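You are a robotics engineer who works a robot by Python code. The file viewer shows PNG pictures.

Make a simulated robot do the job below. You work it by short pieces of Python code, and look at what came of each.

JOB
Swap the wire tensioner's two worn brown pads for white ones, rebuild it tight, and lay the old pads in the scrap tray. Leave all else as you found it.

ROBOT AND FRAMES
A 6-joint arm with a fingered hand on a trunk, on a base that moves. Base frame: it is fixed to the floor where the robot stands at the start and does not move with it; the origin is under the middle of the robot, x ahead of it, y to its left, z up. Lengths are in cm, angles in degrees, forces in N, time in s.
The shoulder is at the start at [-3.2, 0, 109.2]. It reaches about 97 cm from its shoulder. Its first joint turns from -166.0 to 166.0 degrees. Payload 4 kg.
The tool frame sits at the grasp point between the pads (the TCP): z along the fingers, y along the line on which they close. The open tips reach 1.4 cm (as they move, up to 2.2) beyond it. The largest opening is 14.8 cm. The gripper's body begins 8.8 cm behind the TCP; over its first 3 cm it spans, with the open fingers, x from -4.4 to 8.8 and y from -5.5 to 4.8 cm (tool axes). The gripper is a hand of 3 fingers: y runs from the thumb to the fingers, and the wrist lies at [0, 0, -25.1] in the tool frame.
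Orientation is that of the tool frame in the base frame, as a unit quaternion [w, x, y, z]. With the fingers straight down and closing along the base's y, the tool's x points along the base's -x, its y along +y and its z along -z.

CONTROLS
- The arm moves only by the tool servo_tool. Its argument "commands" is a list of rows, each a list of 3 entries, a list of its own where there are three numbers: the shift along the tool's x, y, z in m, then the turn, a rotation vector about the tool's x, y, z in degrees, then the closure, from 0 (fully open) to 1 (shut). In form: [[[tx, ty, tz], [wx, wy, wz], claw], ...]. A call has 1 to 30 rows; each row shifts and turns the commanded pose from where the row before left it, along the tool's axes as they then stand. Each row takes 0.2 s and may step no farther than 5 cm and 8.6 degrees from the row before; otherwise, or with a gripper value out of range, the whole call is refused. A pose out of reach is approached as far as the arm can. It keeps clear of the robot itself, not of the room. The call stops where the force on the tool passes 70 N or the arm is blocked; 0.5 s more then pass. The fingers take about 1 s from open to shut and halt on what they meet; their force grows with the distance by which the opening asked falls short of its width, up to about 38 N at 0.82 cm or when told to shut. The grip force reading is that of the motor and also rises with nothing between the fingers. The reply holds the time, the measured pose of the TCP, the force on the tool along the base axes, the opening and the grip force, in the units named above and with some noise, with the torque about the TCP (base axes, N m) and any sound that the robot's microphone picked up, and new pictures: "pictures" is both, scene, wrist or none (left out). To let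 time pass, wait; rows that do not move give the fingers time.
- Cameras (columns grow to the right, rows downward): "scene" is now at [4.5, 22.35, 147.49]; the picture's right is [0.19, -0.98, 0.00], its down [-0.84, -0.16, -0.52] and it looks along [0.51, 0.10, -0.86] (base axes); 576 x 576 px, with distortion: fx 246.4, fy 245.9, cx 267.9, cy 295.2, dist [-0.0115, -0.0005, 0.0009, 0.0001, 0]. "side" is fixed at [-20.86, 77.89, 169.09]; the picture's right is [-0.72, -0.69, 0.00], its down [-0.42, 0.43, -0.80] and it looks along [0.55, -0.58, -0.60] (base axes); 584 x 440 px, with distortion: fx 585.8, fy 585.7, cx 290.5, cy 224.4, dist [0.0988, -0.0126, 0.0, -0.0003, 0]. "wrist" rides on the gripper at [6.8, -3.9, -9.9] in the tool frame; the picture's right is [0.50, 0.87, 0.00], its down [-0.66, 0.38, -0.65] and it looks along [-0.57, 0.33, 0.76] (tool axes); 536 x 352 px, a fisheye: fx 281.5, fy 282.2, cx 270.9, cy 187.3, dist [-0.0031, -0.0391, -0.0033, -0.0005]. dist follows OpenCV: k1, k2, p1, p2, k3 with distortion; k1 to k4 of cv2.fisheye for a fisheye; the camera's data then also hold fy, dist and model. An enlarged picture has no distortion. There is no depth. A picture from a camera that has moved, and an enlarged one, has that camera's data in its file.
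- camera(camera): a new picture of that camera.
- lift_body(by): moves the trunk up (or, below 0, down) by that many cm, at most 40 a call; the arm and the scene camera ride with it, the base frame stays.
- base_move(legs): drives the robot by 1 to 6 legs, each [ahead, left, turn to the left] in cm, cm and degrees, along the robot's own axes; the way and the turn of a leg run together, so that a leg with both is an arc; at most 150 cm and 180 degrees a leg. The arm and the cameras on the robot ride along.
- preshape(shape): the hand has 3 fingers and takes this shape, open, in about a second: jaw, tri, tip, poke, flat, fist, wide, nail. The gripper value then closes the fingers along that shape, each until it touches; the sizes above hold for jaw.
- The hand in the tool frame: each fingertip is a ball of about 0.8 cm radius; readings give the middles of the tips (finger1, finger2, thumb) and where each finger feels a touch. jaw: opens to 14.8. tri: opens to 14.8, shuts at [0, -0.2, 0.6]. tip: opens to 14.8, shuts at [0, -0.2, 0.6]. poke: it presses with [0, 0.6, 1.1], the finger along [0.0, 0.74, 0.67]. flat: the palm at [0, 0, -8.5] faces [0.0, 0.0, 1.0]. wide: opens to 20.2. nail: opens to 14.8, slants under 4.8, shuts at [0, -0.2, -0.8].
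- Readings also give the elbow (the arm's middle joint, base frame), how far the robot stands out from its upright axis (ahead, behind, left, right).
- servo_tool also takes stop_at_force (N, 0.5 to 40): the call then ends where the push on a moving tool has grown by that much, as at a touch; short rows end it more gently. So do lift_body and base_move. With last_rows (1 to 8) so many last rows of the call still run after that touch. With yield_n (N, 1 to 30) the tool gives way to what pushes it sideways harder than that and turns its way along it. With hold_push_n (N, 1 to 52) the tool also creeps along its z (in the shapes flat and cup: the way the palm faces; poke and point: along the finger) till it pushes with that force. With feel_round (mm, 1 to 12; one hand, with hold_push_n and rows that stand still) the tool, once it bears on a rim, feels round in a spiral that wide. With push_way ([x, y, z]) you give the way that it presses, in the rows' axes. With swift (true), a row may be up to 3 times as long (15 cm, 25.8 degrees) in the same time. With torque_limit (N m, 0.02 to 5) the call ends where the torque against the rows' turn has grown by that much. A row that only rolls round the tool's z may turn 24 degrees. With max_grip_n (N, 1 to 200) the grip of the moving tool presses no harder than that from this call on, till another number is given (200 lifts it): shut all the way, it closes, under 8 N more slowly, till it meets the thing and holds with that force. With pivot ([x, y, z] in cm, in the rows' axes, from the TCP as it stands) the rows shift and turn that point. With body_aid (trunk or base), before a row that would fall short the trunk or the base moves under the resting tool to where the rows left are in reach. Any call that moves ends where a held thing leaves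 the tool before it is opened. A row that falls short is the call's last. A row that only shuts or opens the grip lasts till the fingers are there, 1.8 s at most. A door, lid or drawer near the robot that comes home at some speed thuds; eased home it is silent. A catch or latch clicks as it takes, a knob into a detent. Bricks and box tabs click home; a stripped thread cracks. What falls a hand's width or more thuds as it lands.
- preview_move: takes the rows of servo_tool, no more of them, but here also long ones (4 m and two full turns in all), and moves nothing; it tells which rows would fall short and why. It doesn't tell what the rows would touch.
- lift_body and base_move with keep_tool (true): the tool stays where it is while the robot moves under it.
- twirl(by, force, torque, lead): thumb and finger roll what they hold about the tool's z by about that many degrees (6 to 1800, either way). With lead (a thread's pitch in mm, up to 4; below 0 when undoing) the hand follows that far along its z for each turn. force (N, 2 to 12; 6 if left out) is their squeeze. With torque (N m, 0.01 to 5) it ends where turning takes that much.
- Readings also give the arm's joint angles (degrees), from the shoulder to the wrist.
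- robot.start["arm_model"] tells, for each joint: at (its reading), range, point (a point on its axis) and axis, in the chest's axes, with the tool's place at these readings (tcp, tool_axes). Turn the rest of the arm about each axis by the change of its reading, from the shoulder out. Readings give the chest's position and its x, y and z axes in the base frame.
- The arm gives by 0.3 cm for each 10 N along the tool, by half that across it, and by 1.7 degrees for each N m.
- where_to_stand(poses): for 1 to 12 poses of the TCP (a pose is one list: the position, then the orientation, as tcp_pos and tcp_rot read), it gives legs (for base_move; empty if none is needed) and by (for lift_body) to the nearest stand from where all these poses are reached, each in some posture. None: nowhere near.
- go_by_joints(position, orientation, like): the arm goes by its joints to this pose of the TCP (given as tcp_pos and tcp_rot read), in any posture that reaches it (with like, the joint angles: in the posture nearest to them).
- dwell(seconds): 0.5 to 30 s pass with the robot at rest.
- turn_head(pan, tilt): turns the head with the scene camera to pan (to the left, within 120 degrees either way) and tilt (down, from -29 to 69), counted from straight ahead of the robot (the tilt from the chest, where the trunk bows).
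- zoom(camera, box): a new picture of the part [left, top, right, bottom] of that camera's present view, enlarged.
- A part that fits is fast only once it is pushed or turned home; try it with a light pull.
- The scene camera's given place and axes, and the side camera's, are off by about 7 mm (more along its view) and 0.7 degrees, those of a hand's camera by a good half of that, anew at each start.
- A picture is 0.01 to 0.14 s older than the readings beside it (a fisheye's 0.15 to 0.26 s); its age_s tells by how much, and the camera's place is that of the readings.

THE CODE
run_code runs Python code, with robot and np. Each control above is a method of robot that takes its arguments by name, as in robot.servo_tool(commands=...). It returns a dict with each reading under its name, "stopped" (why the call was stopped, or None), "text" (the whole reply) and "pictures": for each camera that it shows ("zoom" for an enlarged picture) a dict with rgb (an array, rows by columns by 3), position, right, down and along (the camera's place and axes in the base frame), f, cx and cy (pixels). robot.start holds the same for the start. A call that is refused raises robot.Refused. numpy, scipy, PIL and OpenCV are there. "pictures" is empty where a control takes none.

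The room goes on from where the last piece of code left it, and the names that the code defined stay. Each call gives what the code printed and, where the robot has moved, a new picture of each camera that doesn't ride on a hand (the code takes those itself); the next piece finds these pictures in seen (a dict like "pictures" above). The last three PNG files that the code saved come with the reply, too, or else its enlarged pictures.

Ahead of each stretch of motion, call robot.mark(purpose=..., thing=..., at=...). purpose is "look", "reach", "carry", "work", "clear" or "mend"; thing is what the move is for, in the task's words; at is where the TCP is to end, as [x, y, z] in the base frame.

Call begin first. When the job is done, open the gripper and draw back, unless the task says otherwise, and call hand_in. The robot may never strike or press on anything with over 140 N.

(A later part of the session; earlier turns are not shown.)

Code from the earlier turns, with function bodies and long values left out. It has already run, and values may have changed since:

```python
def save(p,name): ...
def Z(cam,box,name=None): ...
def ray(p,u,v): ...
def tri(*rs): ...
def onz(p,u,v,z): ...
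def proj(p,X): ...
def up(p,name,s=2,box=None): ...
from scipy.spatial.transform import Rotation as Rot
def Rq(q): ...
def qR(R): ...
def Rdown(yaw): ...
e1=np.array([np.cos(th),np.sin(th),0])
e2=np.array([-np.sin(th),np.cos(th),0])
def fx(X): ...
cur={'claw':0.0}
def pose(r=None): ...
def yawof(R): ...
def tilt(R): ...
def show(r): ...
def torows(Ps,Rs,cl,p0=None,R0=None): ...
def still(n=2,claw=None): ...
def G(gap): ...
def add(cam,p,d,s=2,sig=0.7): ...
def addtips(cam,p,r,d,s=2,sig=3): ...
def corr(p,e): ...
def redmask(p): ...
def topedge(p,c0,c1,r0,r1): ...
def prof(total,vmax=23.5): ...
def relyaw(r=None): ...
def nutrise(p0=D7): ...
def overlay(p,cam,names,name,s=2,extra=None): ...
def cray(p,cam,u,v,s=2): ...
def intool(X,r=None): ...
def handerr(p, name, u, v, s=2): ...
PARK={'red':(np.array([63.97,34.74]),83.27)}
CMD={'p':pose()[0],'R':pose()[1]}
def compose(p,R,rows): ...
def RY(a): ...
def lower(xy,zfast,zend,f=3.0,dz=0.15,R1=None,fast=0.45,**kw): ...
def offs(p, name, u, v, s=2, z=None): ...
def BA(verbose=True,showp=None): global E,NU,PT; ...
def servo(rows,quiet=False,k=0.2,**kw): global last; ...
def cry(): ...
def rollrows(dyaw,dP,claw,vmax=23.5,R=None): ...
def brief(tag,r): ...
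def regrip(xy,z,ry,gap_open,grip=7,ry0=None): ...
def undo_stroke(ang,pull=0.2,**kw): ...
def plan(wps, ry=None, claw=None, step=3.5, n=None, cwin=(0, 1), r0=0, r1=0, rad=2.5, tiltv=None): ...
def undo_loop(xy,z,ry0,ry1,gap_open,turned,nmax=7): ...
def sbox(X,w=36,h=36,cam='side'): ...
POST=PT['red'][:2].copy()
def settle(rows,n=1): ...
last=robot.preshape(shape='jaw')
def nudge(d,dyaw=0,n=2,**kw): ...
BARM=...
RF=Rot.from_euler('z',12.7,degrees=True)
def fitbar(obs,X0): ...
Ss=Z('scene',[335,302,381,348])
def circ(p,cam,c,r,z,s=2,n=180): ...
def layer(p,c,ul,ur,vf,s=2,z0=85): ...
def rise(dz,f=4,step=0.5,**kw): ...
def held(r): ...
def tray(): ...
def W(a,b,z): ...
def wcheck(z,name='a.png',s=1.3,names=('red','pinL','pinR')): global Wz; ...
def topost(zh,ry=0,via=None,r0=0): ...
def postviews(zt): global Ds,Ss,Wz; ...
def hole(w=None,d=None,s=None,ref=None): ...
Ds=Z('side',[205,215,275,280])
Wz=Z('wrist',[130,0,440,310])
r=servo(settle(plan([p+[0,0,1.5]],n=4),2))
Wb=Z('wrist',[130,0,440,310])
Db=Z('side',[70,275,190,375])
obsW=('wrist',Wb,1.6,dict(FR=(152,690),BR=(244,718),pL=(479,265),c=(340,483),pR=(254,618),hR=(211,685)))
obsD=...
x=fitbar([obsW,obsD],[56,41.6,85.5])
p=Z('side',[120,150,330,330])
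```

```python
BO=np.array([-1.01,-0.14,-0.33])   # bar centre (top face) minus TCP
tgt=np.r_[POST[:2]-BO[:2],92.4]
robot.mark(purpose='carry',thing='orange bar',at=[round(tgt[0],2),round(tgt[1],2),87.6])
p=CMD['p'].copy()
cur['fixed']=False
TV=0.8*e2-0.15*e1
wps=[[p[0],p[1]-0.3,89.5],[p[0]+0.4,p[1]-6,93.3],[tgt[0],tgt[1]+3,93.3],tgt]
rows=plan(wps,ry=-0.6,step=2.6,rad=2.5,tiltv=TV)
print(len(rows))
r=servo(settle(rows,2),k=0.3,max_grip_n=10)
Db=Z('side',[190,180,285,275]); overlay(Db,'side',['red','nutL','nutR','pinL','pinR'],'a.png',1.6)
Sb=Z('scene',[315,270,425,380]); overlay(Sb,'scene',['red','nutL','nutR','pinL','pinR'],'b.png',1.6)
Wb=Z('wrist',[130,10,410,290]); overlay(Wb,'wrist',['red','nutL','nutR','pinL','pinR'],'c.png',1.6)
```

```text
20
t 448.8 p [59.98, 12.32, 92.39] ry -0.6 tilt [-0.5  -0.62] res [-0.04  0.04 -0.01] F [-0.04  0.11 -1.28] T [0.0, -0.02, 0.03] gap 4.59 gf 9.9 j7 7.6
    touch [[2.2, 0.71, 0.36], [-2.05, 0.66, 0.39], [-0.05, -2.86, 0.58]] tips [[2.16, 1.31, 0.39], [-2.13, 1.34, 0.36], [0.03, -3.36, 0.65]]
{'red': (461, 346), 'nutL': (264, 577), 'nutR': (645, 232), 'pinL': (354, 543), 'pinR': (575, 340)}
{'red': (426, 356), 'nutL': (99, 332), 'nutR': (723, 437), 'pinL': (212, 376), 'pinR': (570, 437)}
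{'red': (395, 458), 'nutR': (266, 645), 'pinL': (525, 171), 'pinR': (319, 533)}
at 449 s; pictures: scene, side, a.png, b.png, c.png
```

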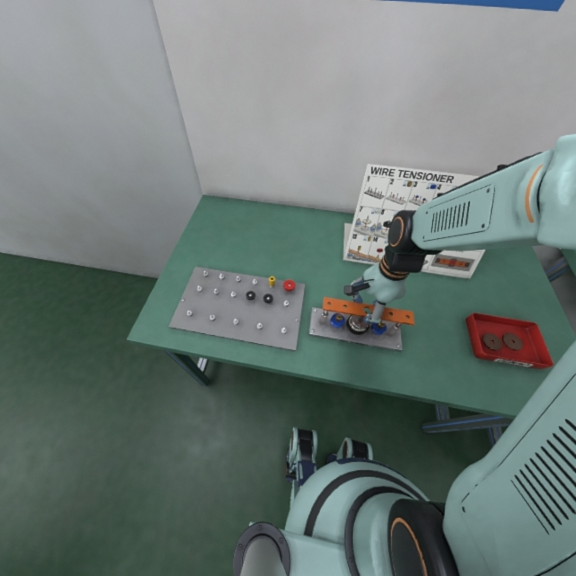

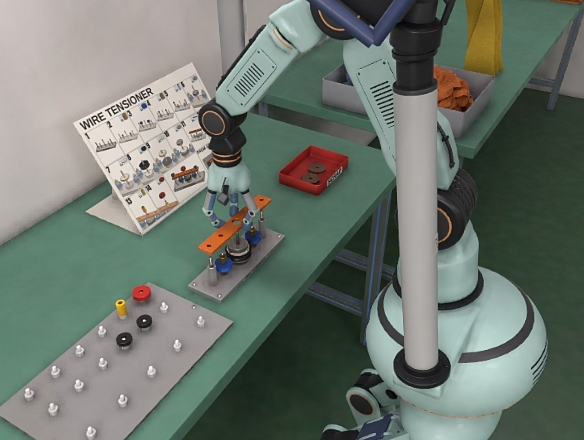

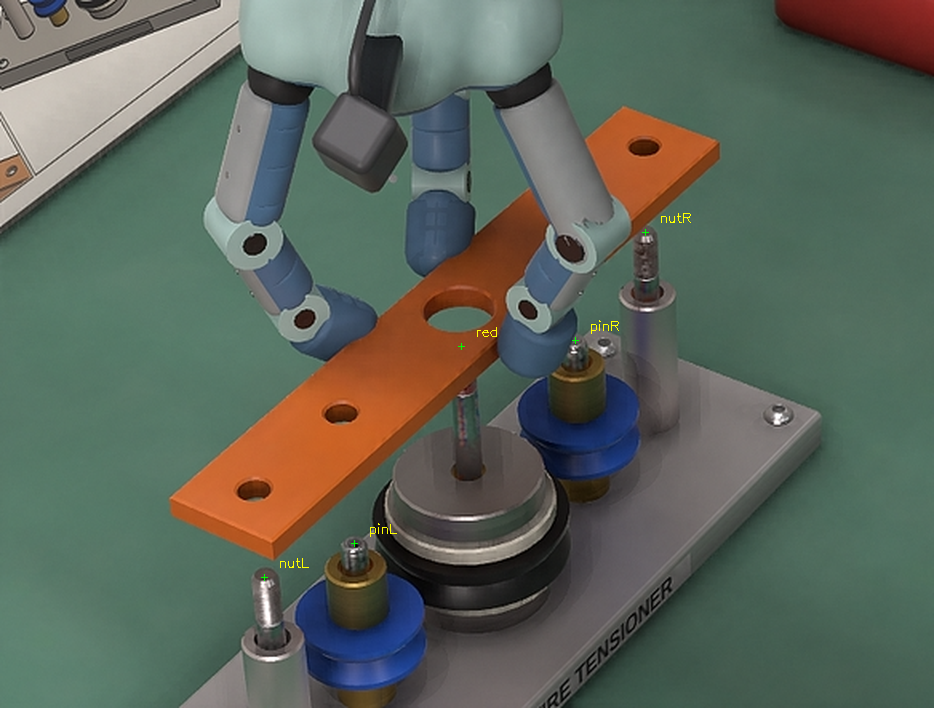

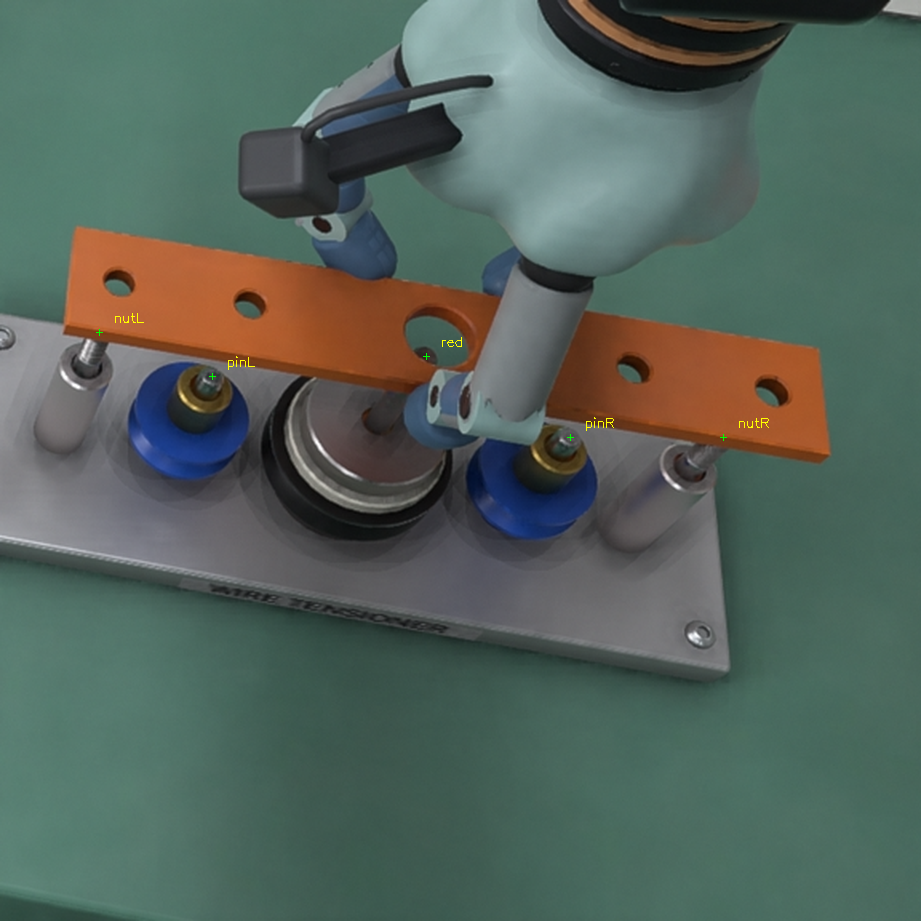

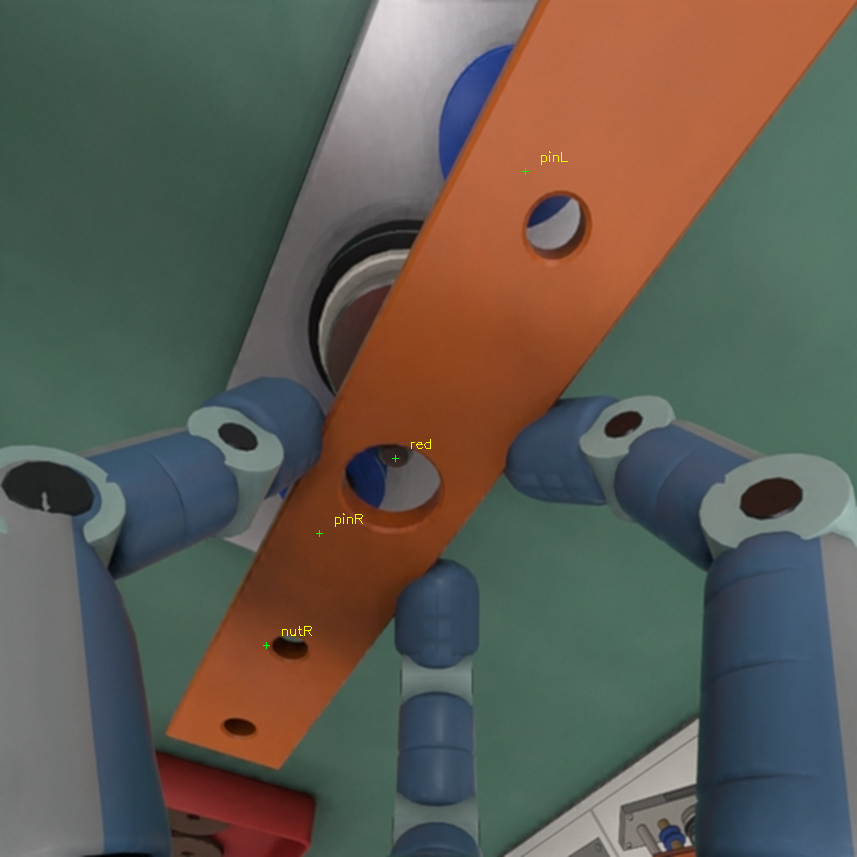

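```python
obsD=('side',Db,1.6,dict(BL=(170,498),FL=(273,542),FR=(719,143),BR=(624,107),hL=(253,489),hR=(644,146),pL=(341,412),c=(459,308)))
obsS=('scene',Sb,1.6,dict(BL=(76,226),FL=(64,325),FR=(829,455),BR=(819,348),hL=(119,282),hR=(772,391),pL=(250,303),pR=(633,368),c=(440,335)))
obsW=('wrist',Wb,1.6,dict(FR=(166,735),BR=(280,769),pL=(557,228),c=(391,488),pR=(290,648),hR=(239,727)))
def barrep(x):
    R=RF*Rot.from_rotvec(x[3:],degrees=True)
    for k,n in (('hL','nutL'),('pL','pinL'),('c','red'),('pR','pinR'),('hR','nutR')):
        X=x[:3]+R.apply(BARM[k]); Xb=X+R.apply([0,0,-0.6]); d=Xb-PT[n]
        print(' ',k,'bottom off e1 %.2f e2 %.2f  z %.2f'%(d@e1,d@e2,Xb[2]))
x=fitbar([obsD,obsS],[59,12.1,92]); barrep(x); print(intool(x[:3]))
x2=fitbar([obsD,obsS,obsW],[59,12.1,92]); barrep(x2); print(intool(x2[:3]))
x3=fitbar([obsW],[59,12.1,92]); barrep(x3); print(intool(x3[:3]))
print(CMD['p'],cry())
```

```text
bar centre [58.96 12.16 92.13] rot about e1,e2,z [-0.27 -0.89 -0.39] rms 0.53
  hL bottom off e1 0.01 e2 0.04  z 91.49
  pL bottom off e1 0.00 e2 0.02  z 91.51
  c bottom off e1 -0.03 e2 0.03  z 91.54
  pR bottom off e1 -0.05 e2 0.01  z 91.56
  hR bottom off e1 -0.09 e2 0.04  z 91.58
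[ 0.06 -1.03  0.27]
bar centre [58.95 12.18 92.14] rot about e1,e2,z [-0.27 -0.68 -0.41] rms 0.59
  hL bottom off e1 0.01 e2 0.06  z 91.50
  pL bottom off e1 -0.00 e2 0.04  z 91.52
  c bottom off e1 -0.04 e2 0.05  z 91.54
  pR bottom off e1 -0.06 e2 0.03  z 91.57
  hR bottom off e1 -0.10 e2 0.06  z 91.59
[ 0.08 -1.03  0.26]
bar centre [58.96 12.2  92.1 ] rot about e1,e2,z [-0.53 -0.13 -0.53] rms 0.26
  hL bottom off e1 0.03 e2 0.07  z 91.41
  pL bottom off e1 0.02 e2 0.06  z 91.45
  c bottom off e1 -0.03 e2 0.07  z 91.50
  pR bottom off e1 -0.07 e2 0.05  z 91.55
  hR bottom off e1 -0.11 e2 0.07  z 91.59
[ 0.1  -1.02  0.3 ]
[60.00872536 12.28875653 92.397     ] -0.6012701898273178
at 449 s; pictures: none, as the robot has not moved
```

```python
R1=Rot.from_rotvec(0.25*e1+0.5*e2+np.array([0,0,0.35]),degrees=True)*CMD['R']
xy=CMD['p'][:2]+(0.02*e1-0.03*e2)[:2]
cur['fixed']=True
r=lower(xy,91.2,90.0,f=3.0,dz=0.3,R1=R1)
Db=Z('side',[190,185,285,280]); overlay(Db,'side',['red','nutL','nutR','pinL','pinR'],'a.png',1.6)
Sb=Z('scene',[312,272,422,382]); overlay(Sb,'scene',['red','nutL','nutR','pinL','pinR'],'b.png',1.6)
Wb=Z('wrist',[130,10,410,290]); overlay(Wb,'wrist',['red','nutL','nutR','pinL','pinR'],'c.png',1.6)
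```

```text
t 450.8 p [60.18, 12.28, 89.94] ry -0.2 tilt [-1.27 -0.3 ] res [ 0.15  0.02 -0.06] F [-0.2 -0.4 -2.2] T [0.02, -0.05, -0.01] gap 4.59 gf 10.3 j7 6.2
    touch [[2.26, 0.64, 0.37], [-2.1, 0.78, 0.44], [0.0, -2.9, 0.56]] tips [[2.16, 1.31, 0.39], [-2.13, 1.34, 0.36], [0.03, -3.36, 0.65]]
{'red': (461, 308), 'nutL': (265, 539), 'nutR': (645, 195), 'pinL': (354, 505), 'pinR': (575, 302)}
{'red': (451, 340), 'nutL': (124, 315), 'nutR': (748, 420), 'pinL': (237, 360), 'pinR': (595, 420)}
{'red': (386, 522), 'nutR': (246, 705), 'pinL': (539, 199), 'pinR': (305, 585)}
at 451 s; pictures: scene, side, a.png, b.png, c.png
```

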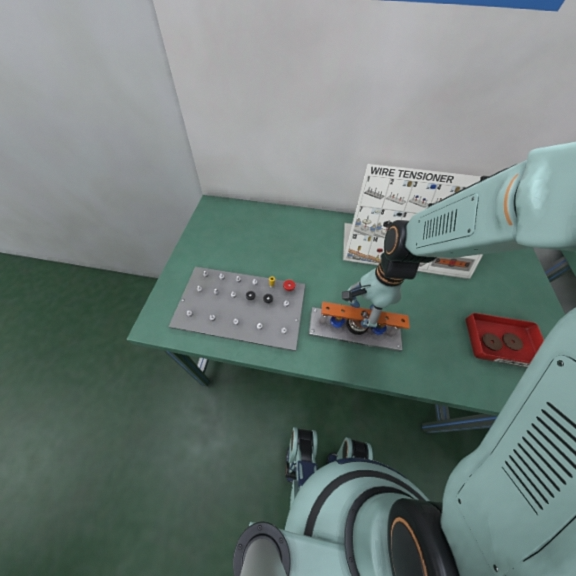

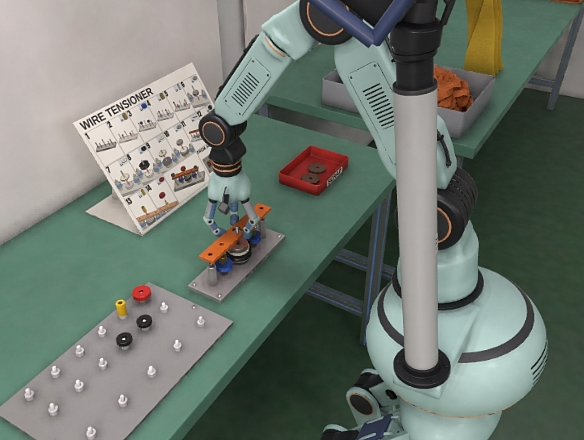

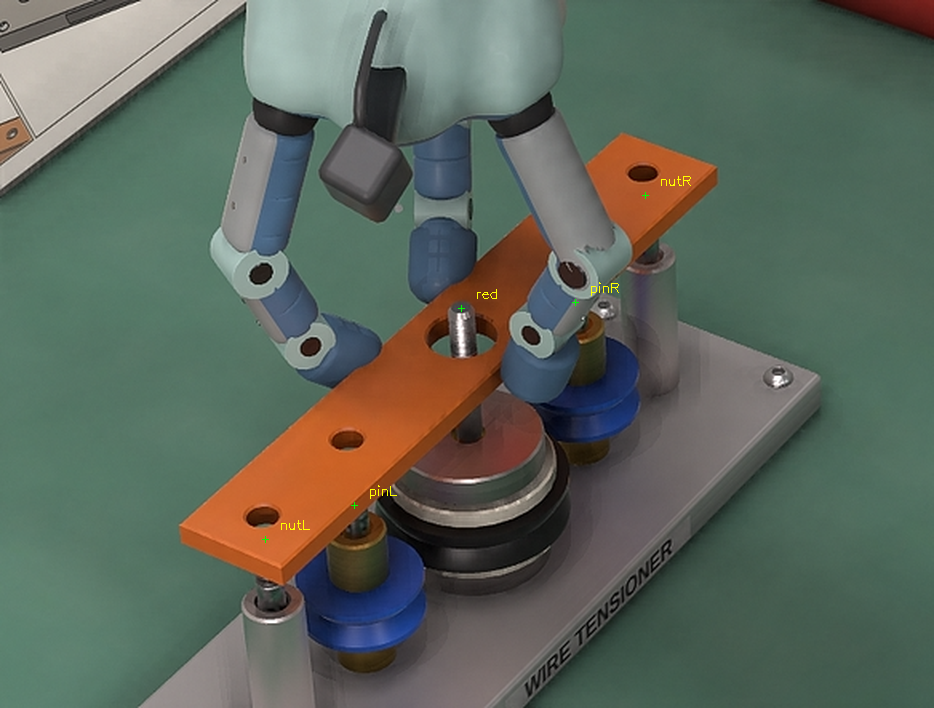

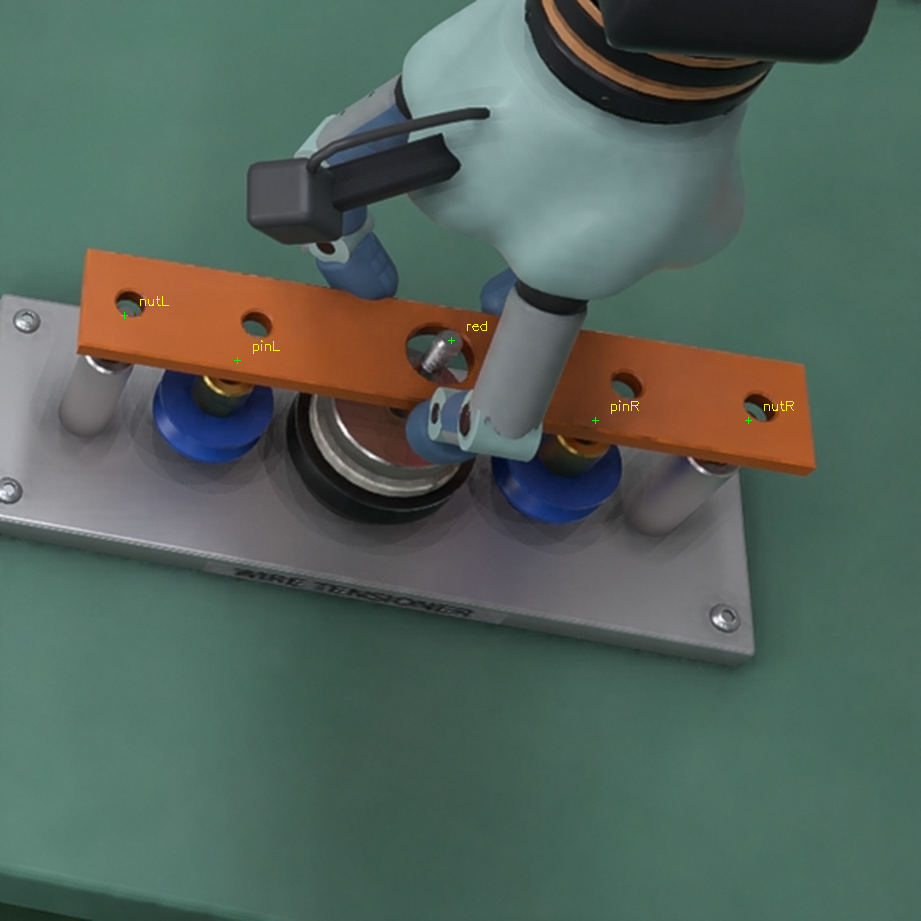

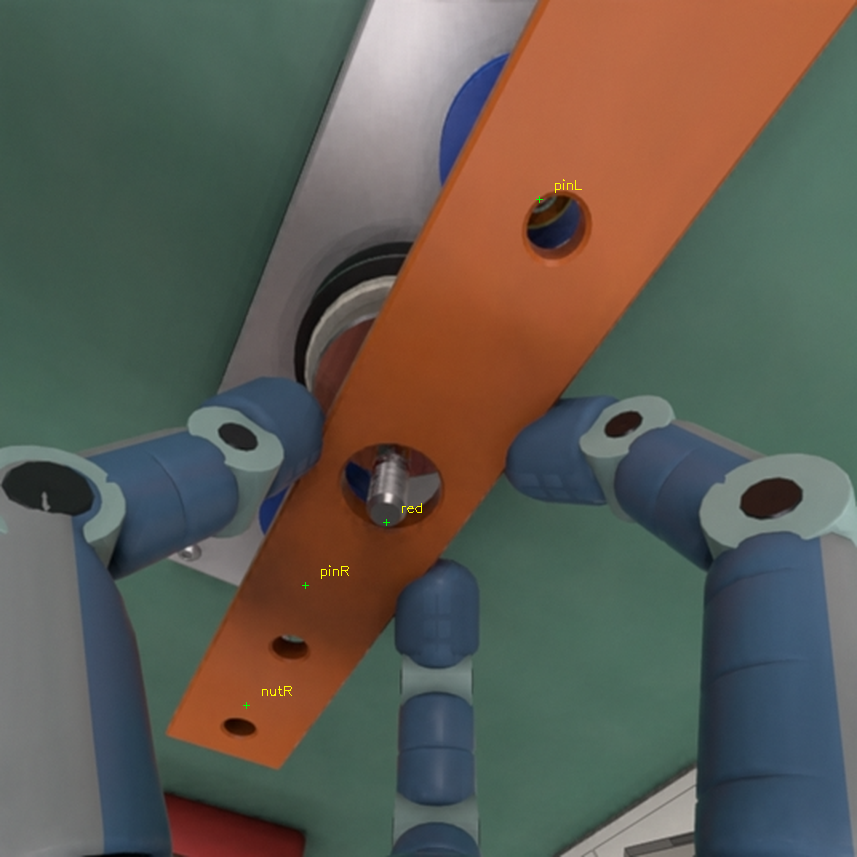

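```python
obsD=('side',Db,1.6,dict(BL=(180,526),FL=(281,569),FR=(717,168),BR=(622,133),hL=(262,516),hR=(643,173),pL=(347,438),c=(462,335)))
obsS=('scene',Sb,1.6,dict(BL=(88,249),FL=(77,346),FR=(815,467),BR=(804,364),hL=(129,303),hR=(759,407),pL=(256,324),pR=(626,385),c=(440,354)))
x=fitbar([obsD,obsS],[59,12.1,89.7]); barrep(x)
```

```text
bar centre [59.05 12.14 89.69] rot about e1,e2,z [ 0.02 -0.27  0.12] rms 0.48
  hL bottom off e1 -0.00 e2 -0.01  z 89.09
  pL bottom off e1 0.03 e2 -0.02  z 89.09
  c bottom off e1 0.04 e2 -0.01  z 89.09
  pR bottom off e1 0.07 e2 -0.03  z 89.08
  hR bottom off e1 0.08 e2 -0.01  z 89.08
at 451 s; pictures: none, as the robot has not moved
```

```python
R1=Rot.from_rotvec(np.array([0,0,-0.12]),degrees=True)*CMD['R']
xy=CMD['p'][:2]+(-0.03*e1)[:2]
r=lower(xy,89.8,87.45,f=2.8,dz=0.17,R1=R1)
Db=Z('side',[190,190,285,285]); overlay(Db,'side',['red','nutL','nutR','pinL','pinR','barBL','barFL','barFR'],'a.png',1.6)
Sb=Z('scene',[310,274,420,384]); overlay(Sb,'scene',['red','nutL','nutR','pinL','pinR','barBL','barFL','barFR'],'b.png',1.6)
```

```text
t 454.4 p [59.99, 12.19, 87.52] ry -0.2 tilt [-1.18 -0.37] res [-0.02 -0.07  0.07] F [ 0.9 -0.1  0.8] T [-0.01, 0.0, 0.02] gap 4.61 gf 9.9 j7 6.4
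    touch [[2.08, 0.66, 0.37], [-2.07, 0.75, 0.37], [0.03, -2.96, 0.54]] tips [[2.12, 1.33, 0.41], [-2.13, 1.34, 0.36], [0.03, -3.36, 0.65]]
{'red': (461, 271), 'nutL': (265, 502), 'nutR': (645, 158), 'pinL': (354, 468), 'pinR': (575, 265), 'barBL': (189, 554), 'barFL': (289, 598), 'barFR': (720, 194)}
{'red': (468, 322), 'nutL': (141, 298), 'nutR': (765, 403), 'pinL': (254, 342), 'pinR': (612, 403), 'barBL': (91, 269), 'barFL': (81, 363), 'barFR': (794, 485)}
at 454 s; pictures: scene, side, a.png, b.png
```

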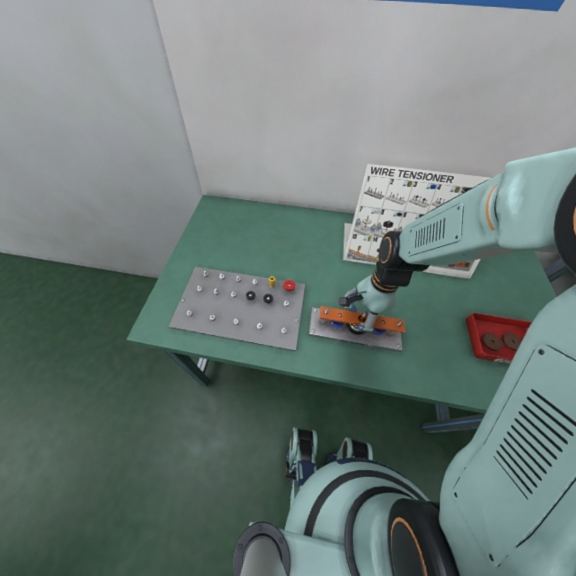

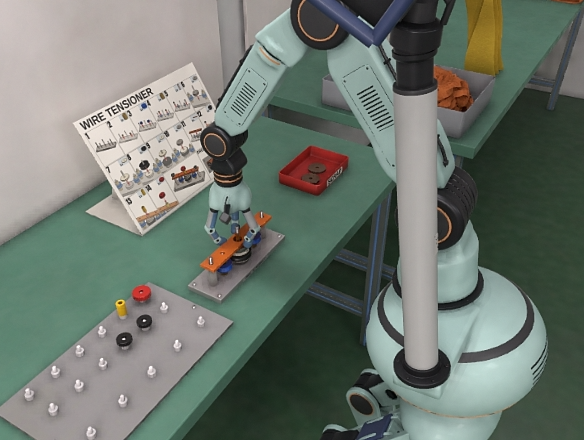

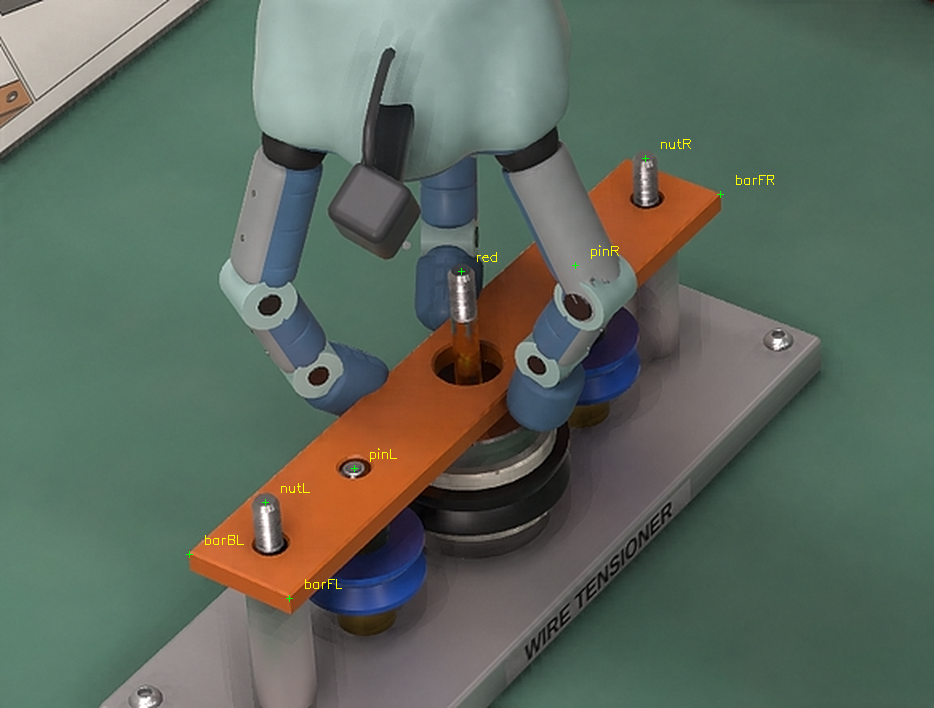

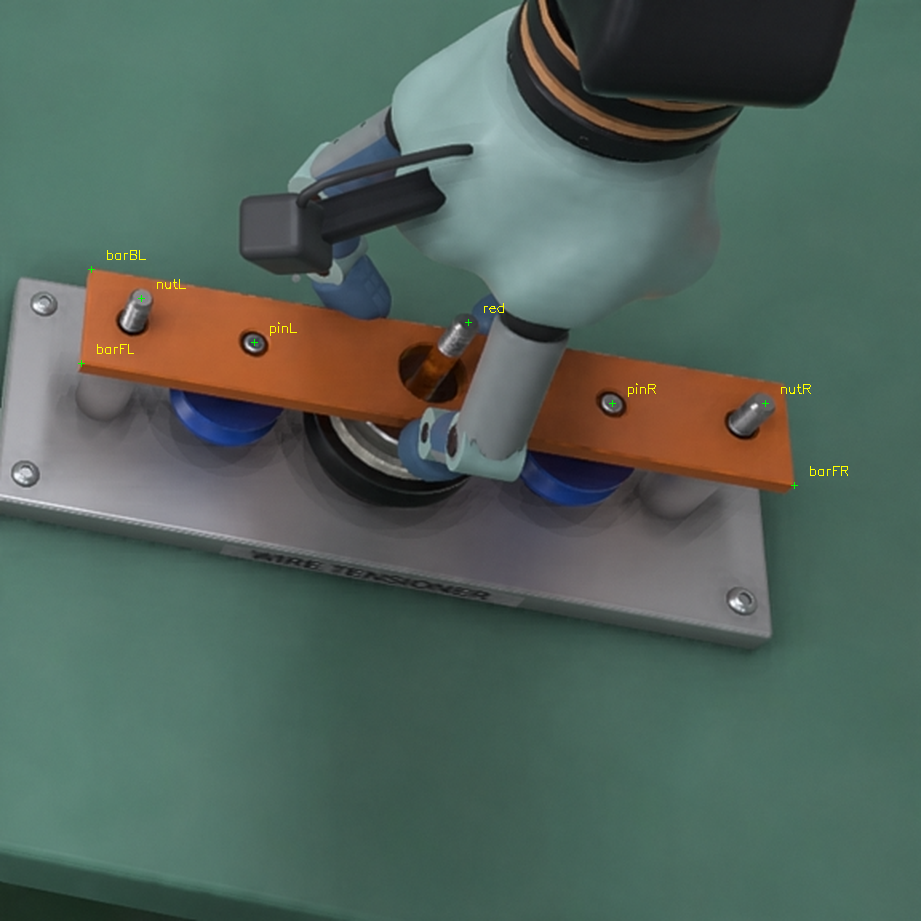

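```python
robot.mark(purpose='clear',thing='orange bar',at=[60.0,12.3,92.5])
r=servo(still(2,G(7.2)),quiet=True); print('touch' in r, r['finger_gap'], r['contact_force'])
cur['fixed']=False
p=CMD['p'].copy(); B=PARK['nutL'][0]
robot.mark(purpose='reach',thing='left black nut',at=[B[0],B[1],83.35])
rows=plan([[p[0],p[1],93.4],[B[0]+0.5,B[1]-7,92.0],[B[0],B[1],88.5],[B[0],B[1],85.6]],ry=0,claw=G(3.9),cwin=(0.4,0.85),step=3.2,rad=2.0)
r=servo(settle(rows,2),k=0.4)
Wz=Z('wrist',[170,60,370,260]); overlay(Wz,'wrist',['B2','B3','A2'],'a.png',1.3)
p,R=pose(); print((proj(corr(Wz,E['wrist']),p+R.apply([0,0,p[2]-83.3]))*1.3).round())
Dz=Z('side',[100,290,180,365]); overlay(Dz,'side',['B2','B3','A2','A1'],'b.png',1.5)
```

```text
False 7.14 [0.0, -0.2, 0.4]
t 459.7 p [57.03, 38.86, 85.5] ry -0.5 tilt [-0.02  0.16] res [ 0.03 -0.06 -0.1 ] F [ 0.31  0.08 -0.06] T [0.02, 0.0, 0.02] gap 3.85 gf 0.0 j7 39.6
{'B2': (353, 306), 'B3': (547, 13), 'A2': (608, 431)}
[350. 317.]
{'B2': (474, 272), 'B3': (296, 434), 'A2': (279, 173), 'A1': (447, 28)}
at 460 s; pictures: scene, side, a.png, b.png
```

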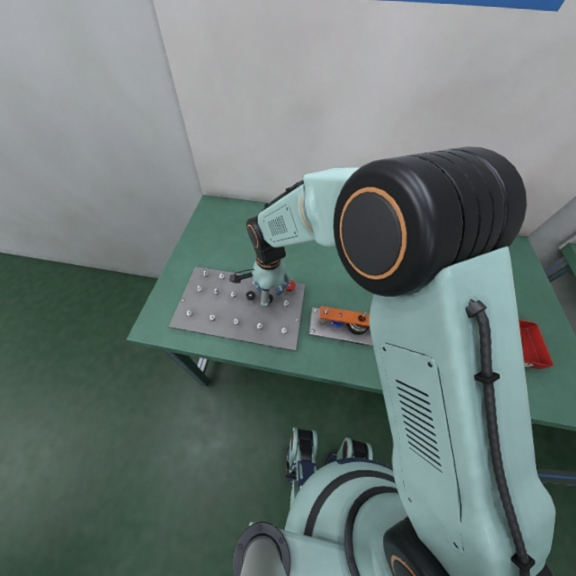

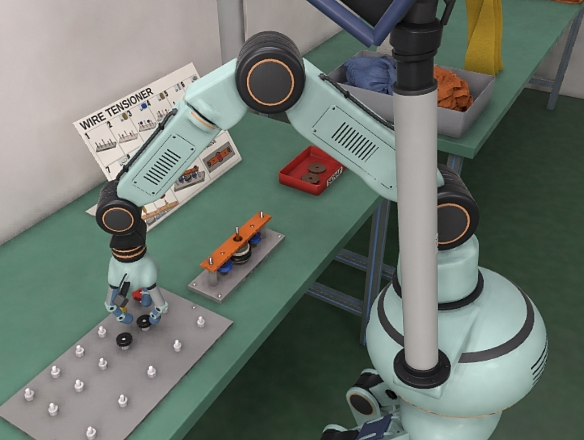

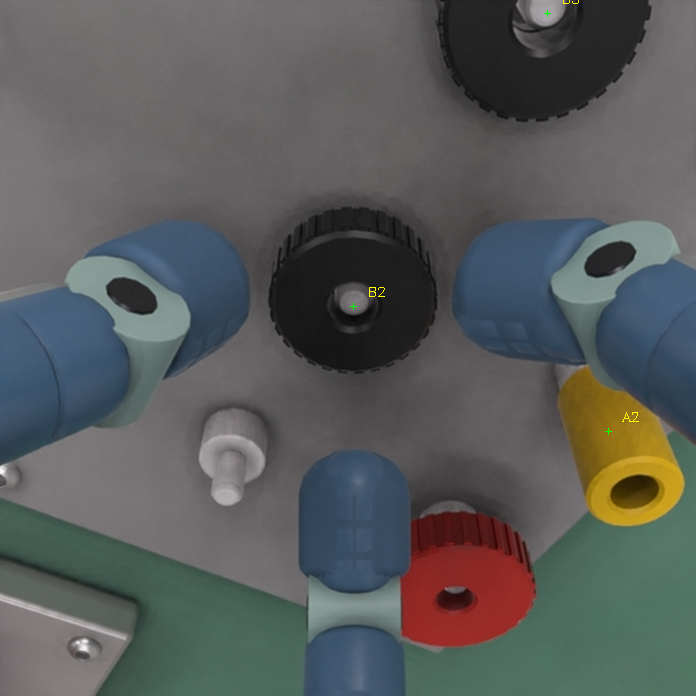

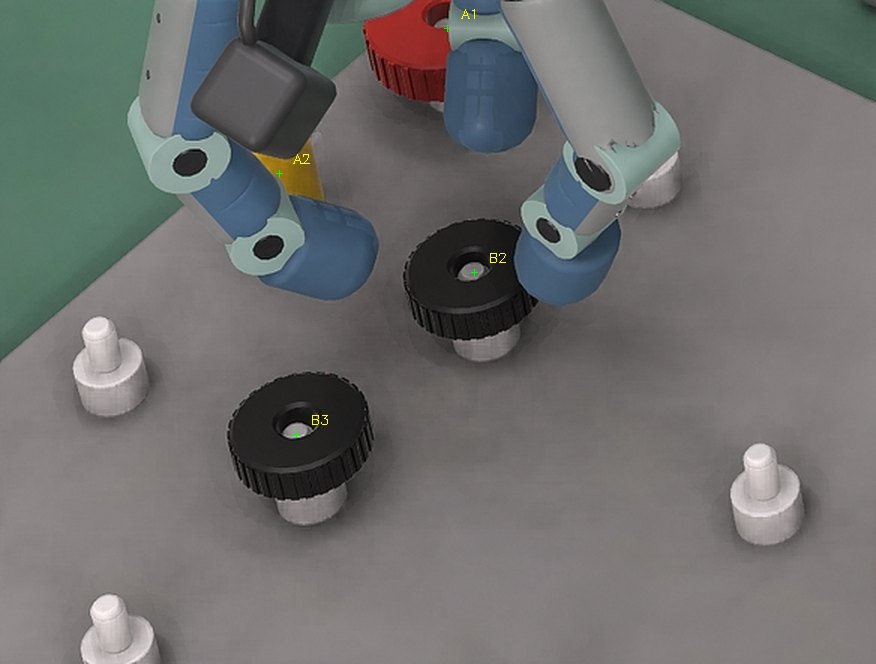

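```python
X,e=tri(cray(Wz,'wrist',353,309,1.3),cray(Dz,'side',472,263,1.5)); print(X.round(2),e,intool(X))
for z in (83.2,83.3,83.4):
    o,d=cray(Dz,'side',472,263,1.5); print(z,offs(Wz,'B2',353,309,1.3,z),(o+d*(z-o[2])/d[2]).round(2))
print(offs(Wz,'B2',351,298,1.3),CMD['p'],pose()[0])
```

```text
[56.91 39.05 83.44] [0.03263732712399878, 0.03263732712398436] [ 0.2  -0.08  2.06]
83.2 [-0.026  0.11 ] [57.14 38.91 83.2 ]
83.3 [-0.068  0.155] [57.05 38.95 83.3 ]
83.4 [-0.11   0.201] [56.96 39.   83.4 ]
[-0.132  0.173] [57.012 38.896 85.56 ] [57.03 38.86 85.5 ]
at 460 s; pictures: none, as the robot has not moved
```

```python
xy=np.array([57.0,38.97])
r=lower(xy,84.0,83.46,f=3.0,dz=0.27,fast=0.55,quiet=True); brief('down',r)
if not r['stopped']:
    r=servo(still(3,1.0),max_grip_n=7); cur['fixed']=True
    if held(r) and 2.4<r['finger_gap']<3.0:
        robot.mark(purpose='carry',thing='left black nut',at=[56.85,21.6,89.4])
        r=rise(1.8,f=4)
Wz=Z('wrist',[170,60,370,260]); up(Wz,'a.png',1.3)
p,R=pose(); print((proj(corr(Wz,E['wrist']),p+R.apply([0,0,0.15]))*1.3).round())
Dz=Z('side',[110,290,180,355]); up(Dz,'b.png',1.5)
```

```text
down t 461.3 p [57.13, 39.11, 83.48] res [0.13 0.14 0.02] ry -1 F [0.5, -0.4, 0.1] T [0.0, 0.02, -0.04] gap 3.85 gf 0.0 
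t 462.6 p [57.1, 39.1, 83.46] ry -0.5 tilt [-0.18  0.14] res [ 0.07  0.1  -0.  ] F [-0.49 -0.07  0.  ] T [-0.03, 0.03, -0.01] gap 2.43 gf 6.6 j7 39.9
    touch [[1.3, 0.7, 0.59], [-1.21, 0.8, 0.44], [0.17, -1.23, 0.62]] tips [[1.7, 1.03, 0.58], [-1.72, 0.98, 0.51], [-0.01, -1.87, 0.6]]
t 464.0 p [57.06, 38.98, 85.33] ry -0.5 tilt [-0.02  0.16] res [ 0.02 -0.04  0.07] F [1.1 0.6 1.2] T [-0.01, -0.02, 0.02] gap 2.42 gf 6.7 j7 39.6
    touch [[1.17, 0.81, 0.59], [-1.13, 0.83, 0.62], [0.06, -1.31, 0.61]] tips [[1.72, 1.07, 0.53], [-1.8, 1.04, 0.6], [-0.01, -1.87, 0.6]]
[350. 381.]
at 464 s; pictures: scene, side, a.png, b.png
```

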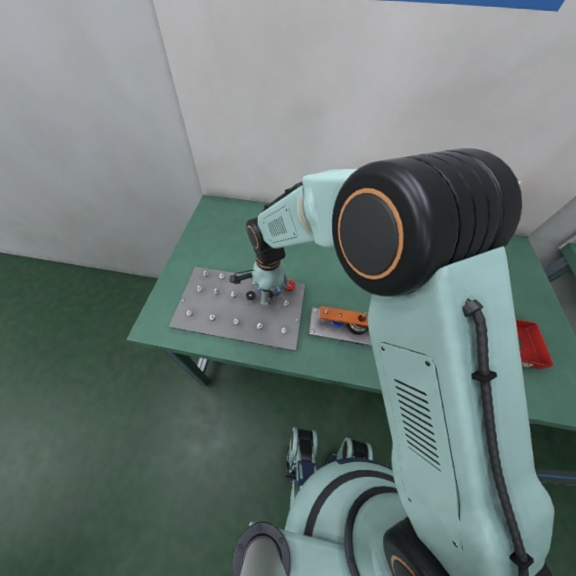

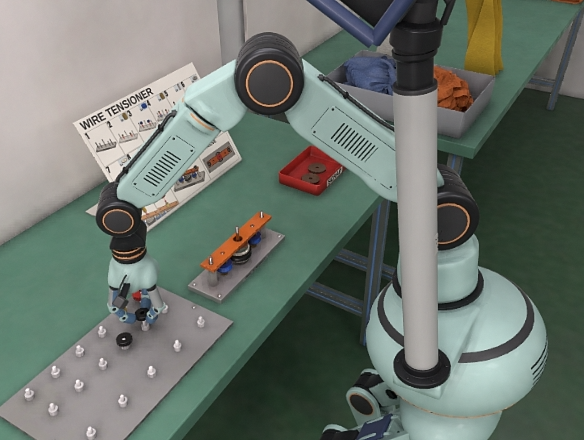

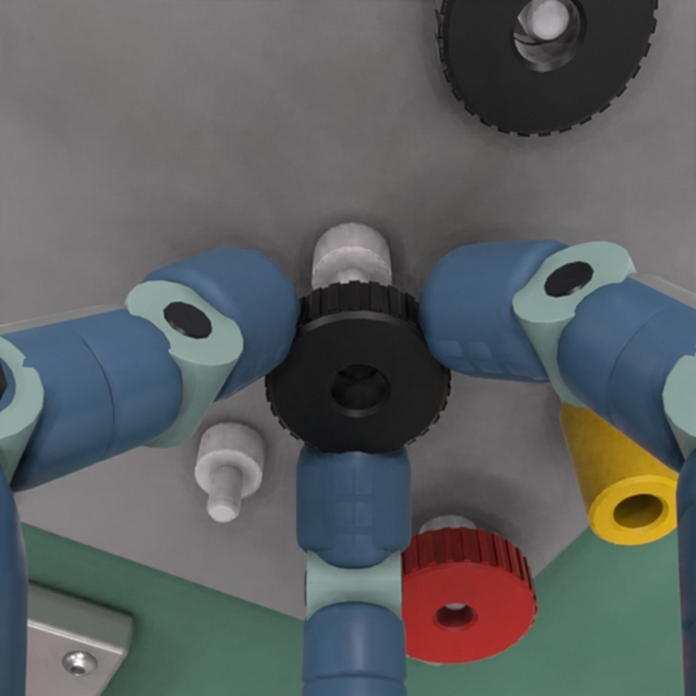

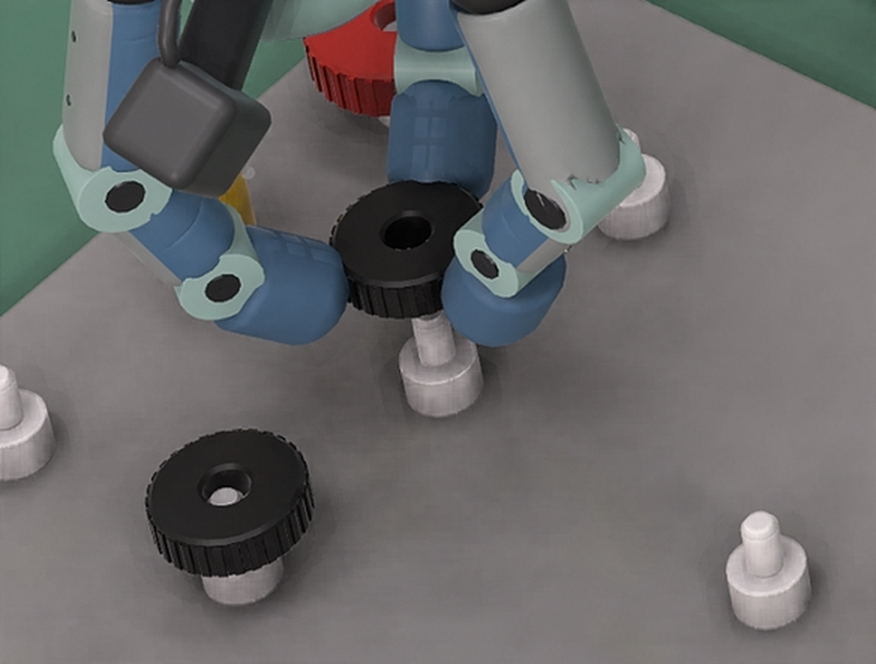

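```python
X,e=tri(cray(Wz,'wrist',360,390,1.3),cray(Dz,'side',407,231,1.5)); print(X.round(2),e,intool(X))
NL=PT['nutL'].copy()
p=CMD['p'].copy(); cur['fixed']=False
rows=plan([[p[0],p[1]-1.0,90.5],[NL[0],NL[1]+4,92.8],[NL[0],NL[1],92.5],[NL[0],NL[1],90.85]],ry=160,step=3.0,rad=2.0,r0=1,r1=2)
print(len(rows))
r=servo(settle(rows,2),k=0.4)
def views(name,zt=0.1):
    global Wz,Ds,Ss
    X=PT[name]
    Wz=Z('wrist',[190,70,350,230]); overlay(Wz,'wrist',[name],'a.png',1.3)
    p,R=pose(); ex={'top':p+R.apply([0,0,zt])}
    Ds=Z('side',sbox(X+[0,0,0.8],52,48)); overlay(Ds,'side',[name],'b.png',1.4,ex)
    Ss=Z('scene',sbox(X+[0,0,0.8],44,44,'scene')); overlay(Ss,'scene',[name],'c.png',1.3,ex)
    print('wrist axis',(proj(corr(Wz,E['wrist']),ex['top'])*1.3).round())
views('nutL')
```

```text
[57.37 38.88 85.02] [0.021335333089207733, 0.02133533308919882] [-0.16  0.28  0.31]
24
t 469.2 p [57.03, 21.56, 90.94] ry 160.1 tilt [ 0.15 -0.17] res [ 0.13 -0.05  0.09] F [-0.06 -0.83  0.21] T [0.0, -0.01, -0.02] gap 2.37 gf 7.2 j7 -137.6
    touch [[1.15, 0.85, 0.69], [-1.31, 0.78, 0.55], [0.07, -1.31, 0.58]] tips [[1.74, 0.98, 0.6], [-1.8, 1.04, 0.6], [-0.01, -1.87, 0.6]]
{'nutL': (356, 359)}
{'nutL': (413, 353), 'top': (400, 256)}
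{'nutL': (373, 402), 'top': (404, 336)}
wrist axis [348. 440.]
at 469 s; pictures: scene, side, a.png, b.png, c.png
```

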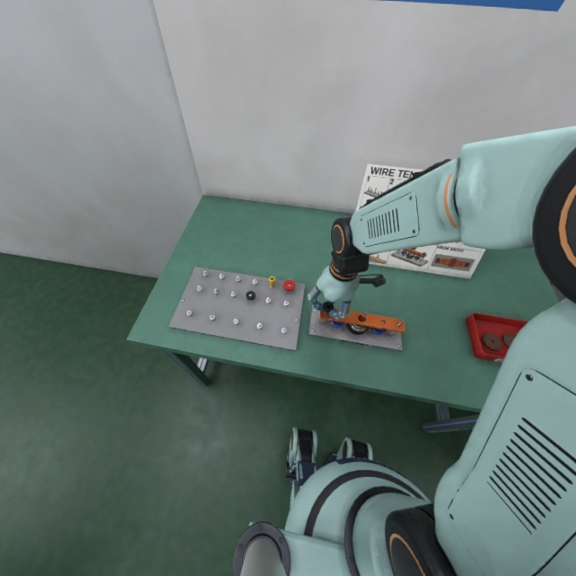

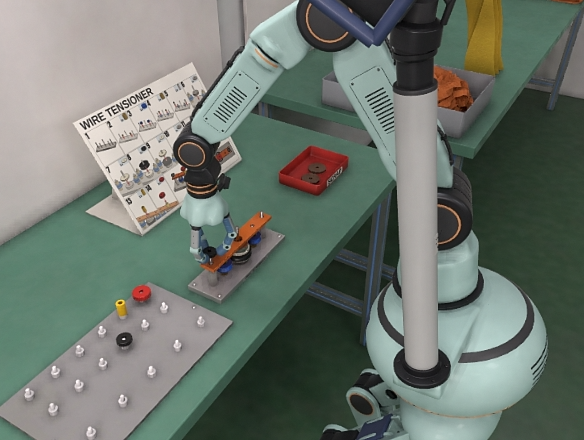

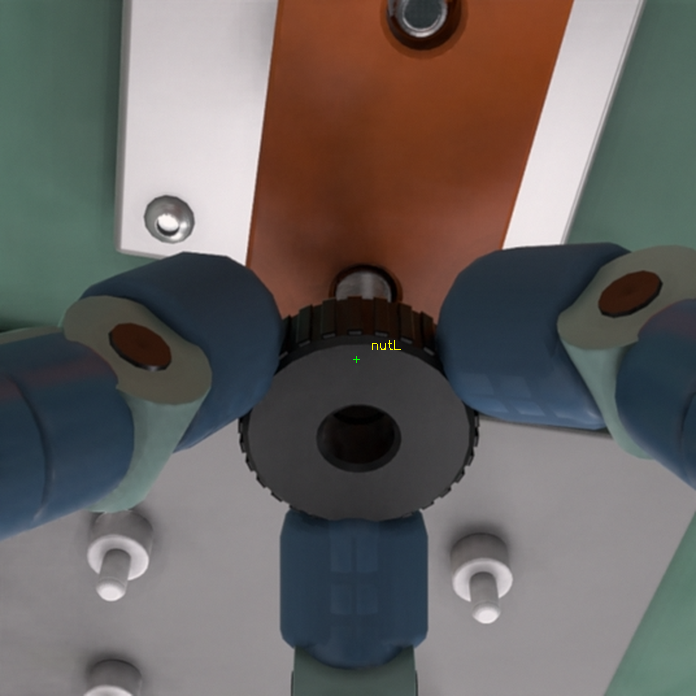

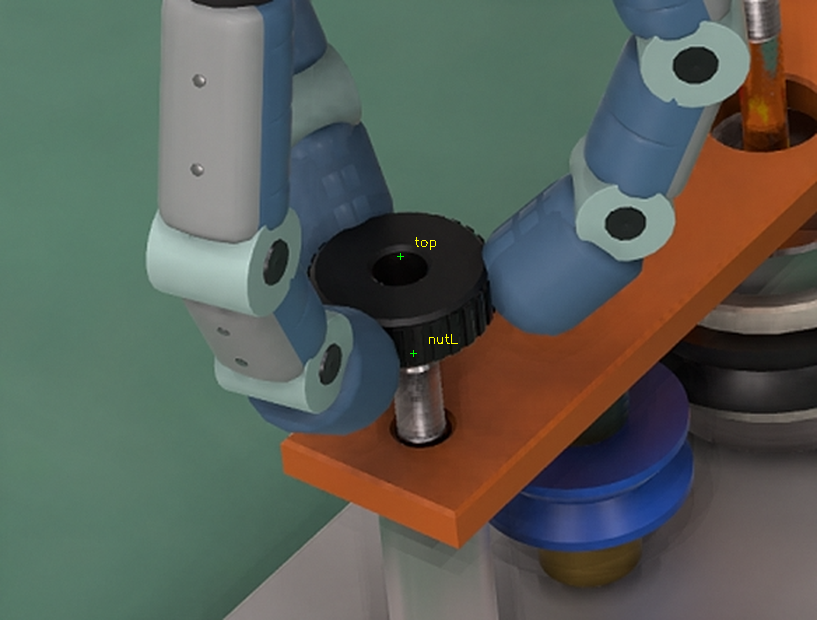

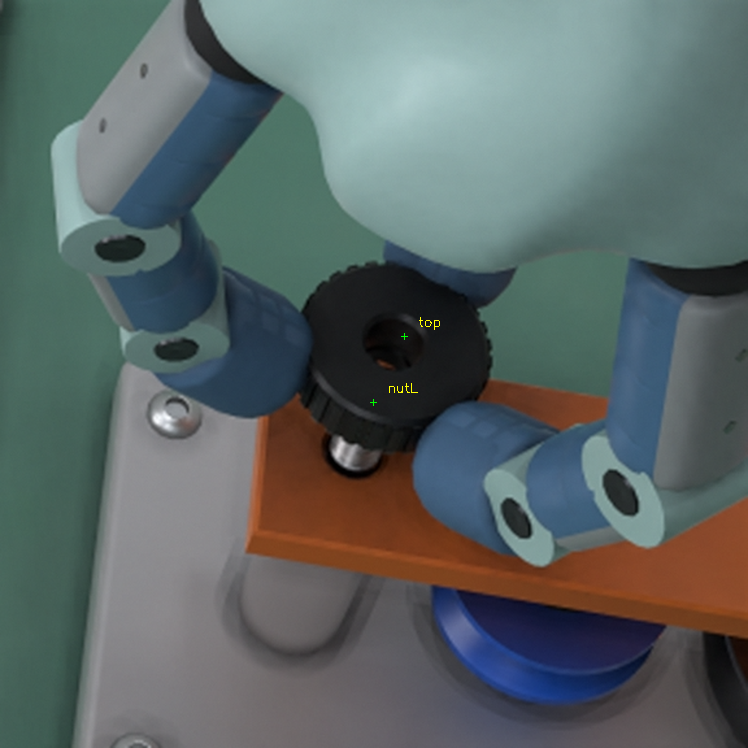

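```python
off=hole(w=(359,438),d=(400,265),s=(394,342),ref=NL)
X,e=tri(cray(Ds,'side',421,427,1.4),cray(Ss,'scene',353,450,1.3)); print('post foot',X.round(2),e)
for cam,p,uv,s in (('side',Ds,(421,427),1.4),('scene',Ss,(353,450),1.3),('wrist',Wz,(366,292),1.3)):
    o,d=cray(p,cam,*uv,s); print(cam,(o+d*(87.25-o[2])/d[2]).round(2))
for z in (90.6,90.7,90.8):
  for cam,p,uv,s in (('side',Ds,(400,265),1.4),('scene',Ss,(394,342),1.3),('wrist',Wz,(359,438),1.3)):
    o,d=cray(p,cam,*uv,s); print(cam,(o+d*(z-o[2])/d[2]).round(2),end=' ')
  print()
```

```text
fixed cams [56.9  21.67 90.78] [0. 0.] off [0.   0.05]
all [56.91 21.63 90.73] [0.03 0.04 0.07] off [0.02 0.01] in tool [-0.05  0.12  0.21]
tcp off [ 0.13 -0.05] cmd off [ 0.05 -0.02]
post foot [56.88 21.61 87.3 ] [0.008352242827433855, 0.008352242827437252]
side [56.93 21.58 87.25]
scene [56.9  21.61 87.25]
wrist [56.8  21.46 87.25]
side [57.08 21.53 90.6 ] scene [57.02 21.66 90.6 ] wrist [56.84 21.65 90.6 ] 
side [56.98 21.6  90.7 ] scene [56.96 21.66 90.7 ] wrist [56.87 21.58 90.7 ] 
side [56.89 21.68 90.8 ] scene [56.89 21.67 90.8 ] wrist [56.9  21.51 90.8 ]
at 469 s; pictures: none, as the robot has not moved
```

```python
cur['fixed']=True
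xy=np.array([56.90,21.55])
r=lower(xy,90.6,89.1,f=2.8,dz=0.13)
r=servo(still(2))
views('nutL',0.15)
```

```text
t 472.3 p [56.92, 21.51, 89.53] ry 160.1 tilt [ 0.15 -0.17] res [ 0.02 -0.04  0.01] F [-0.4 -0.9  0.1] T [0.03, 0.0, 0.0] gap 2.33 gf 6.0 j7 -137.4
    touch [[1.13, 0.69, 0.58], [-1.16, 0.69, 0.59], [0.12, -1.34, 0.57]] tips [[1.89, 0.95, 0.6], [-1.8, 1.04, 0.6], [-0.01, -1.87, 0.6]]
    STOP stopped in row 13: the force on the tool changed by as much as was ask
t 472.7 p [56.93, 21.51, 89.52] ry 159.9 tilt [ 0.15 -0.17] res [ 0.03 -0.04 -0.  ] F [-0.5  -0.37 -0.54] T [-0.01, -0.01, -0.02] gap 2.4 gf 4.9 j7 -137.4
    touch [[1.18, 0.81, 0.53], [-1.24, 0.69, 0.37], [0.12, -1.35, 0.63]] tips [[1.78, 0.98, 0.53], [-1.79, 0.99, 0.5], [-0.01, -1.87, 0.6]]
{'nutL': (360, 408)}
{'nutL': (413, 353), 'top': (414, 327)}
{'nutL': (373, 402), 'top': (386, 388)}
wrist axis [361. 424.]
at 473 s; pictures: scene, side, a.png, b.png, c.png
```

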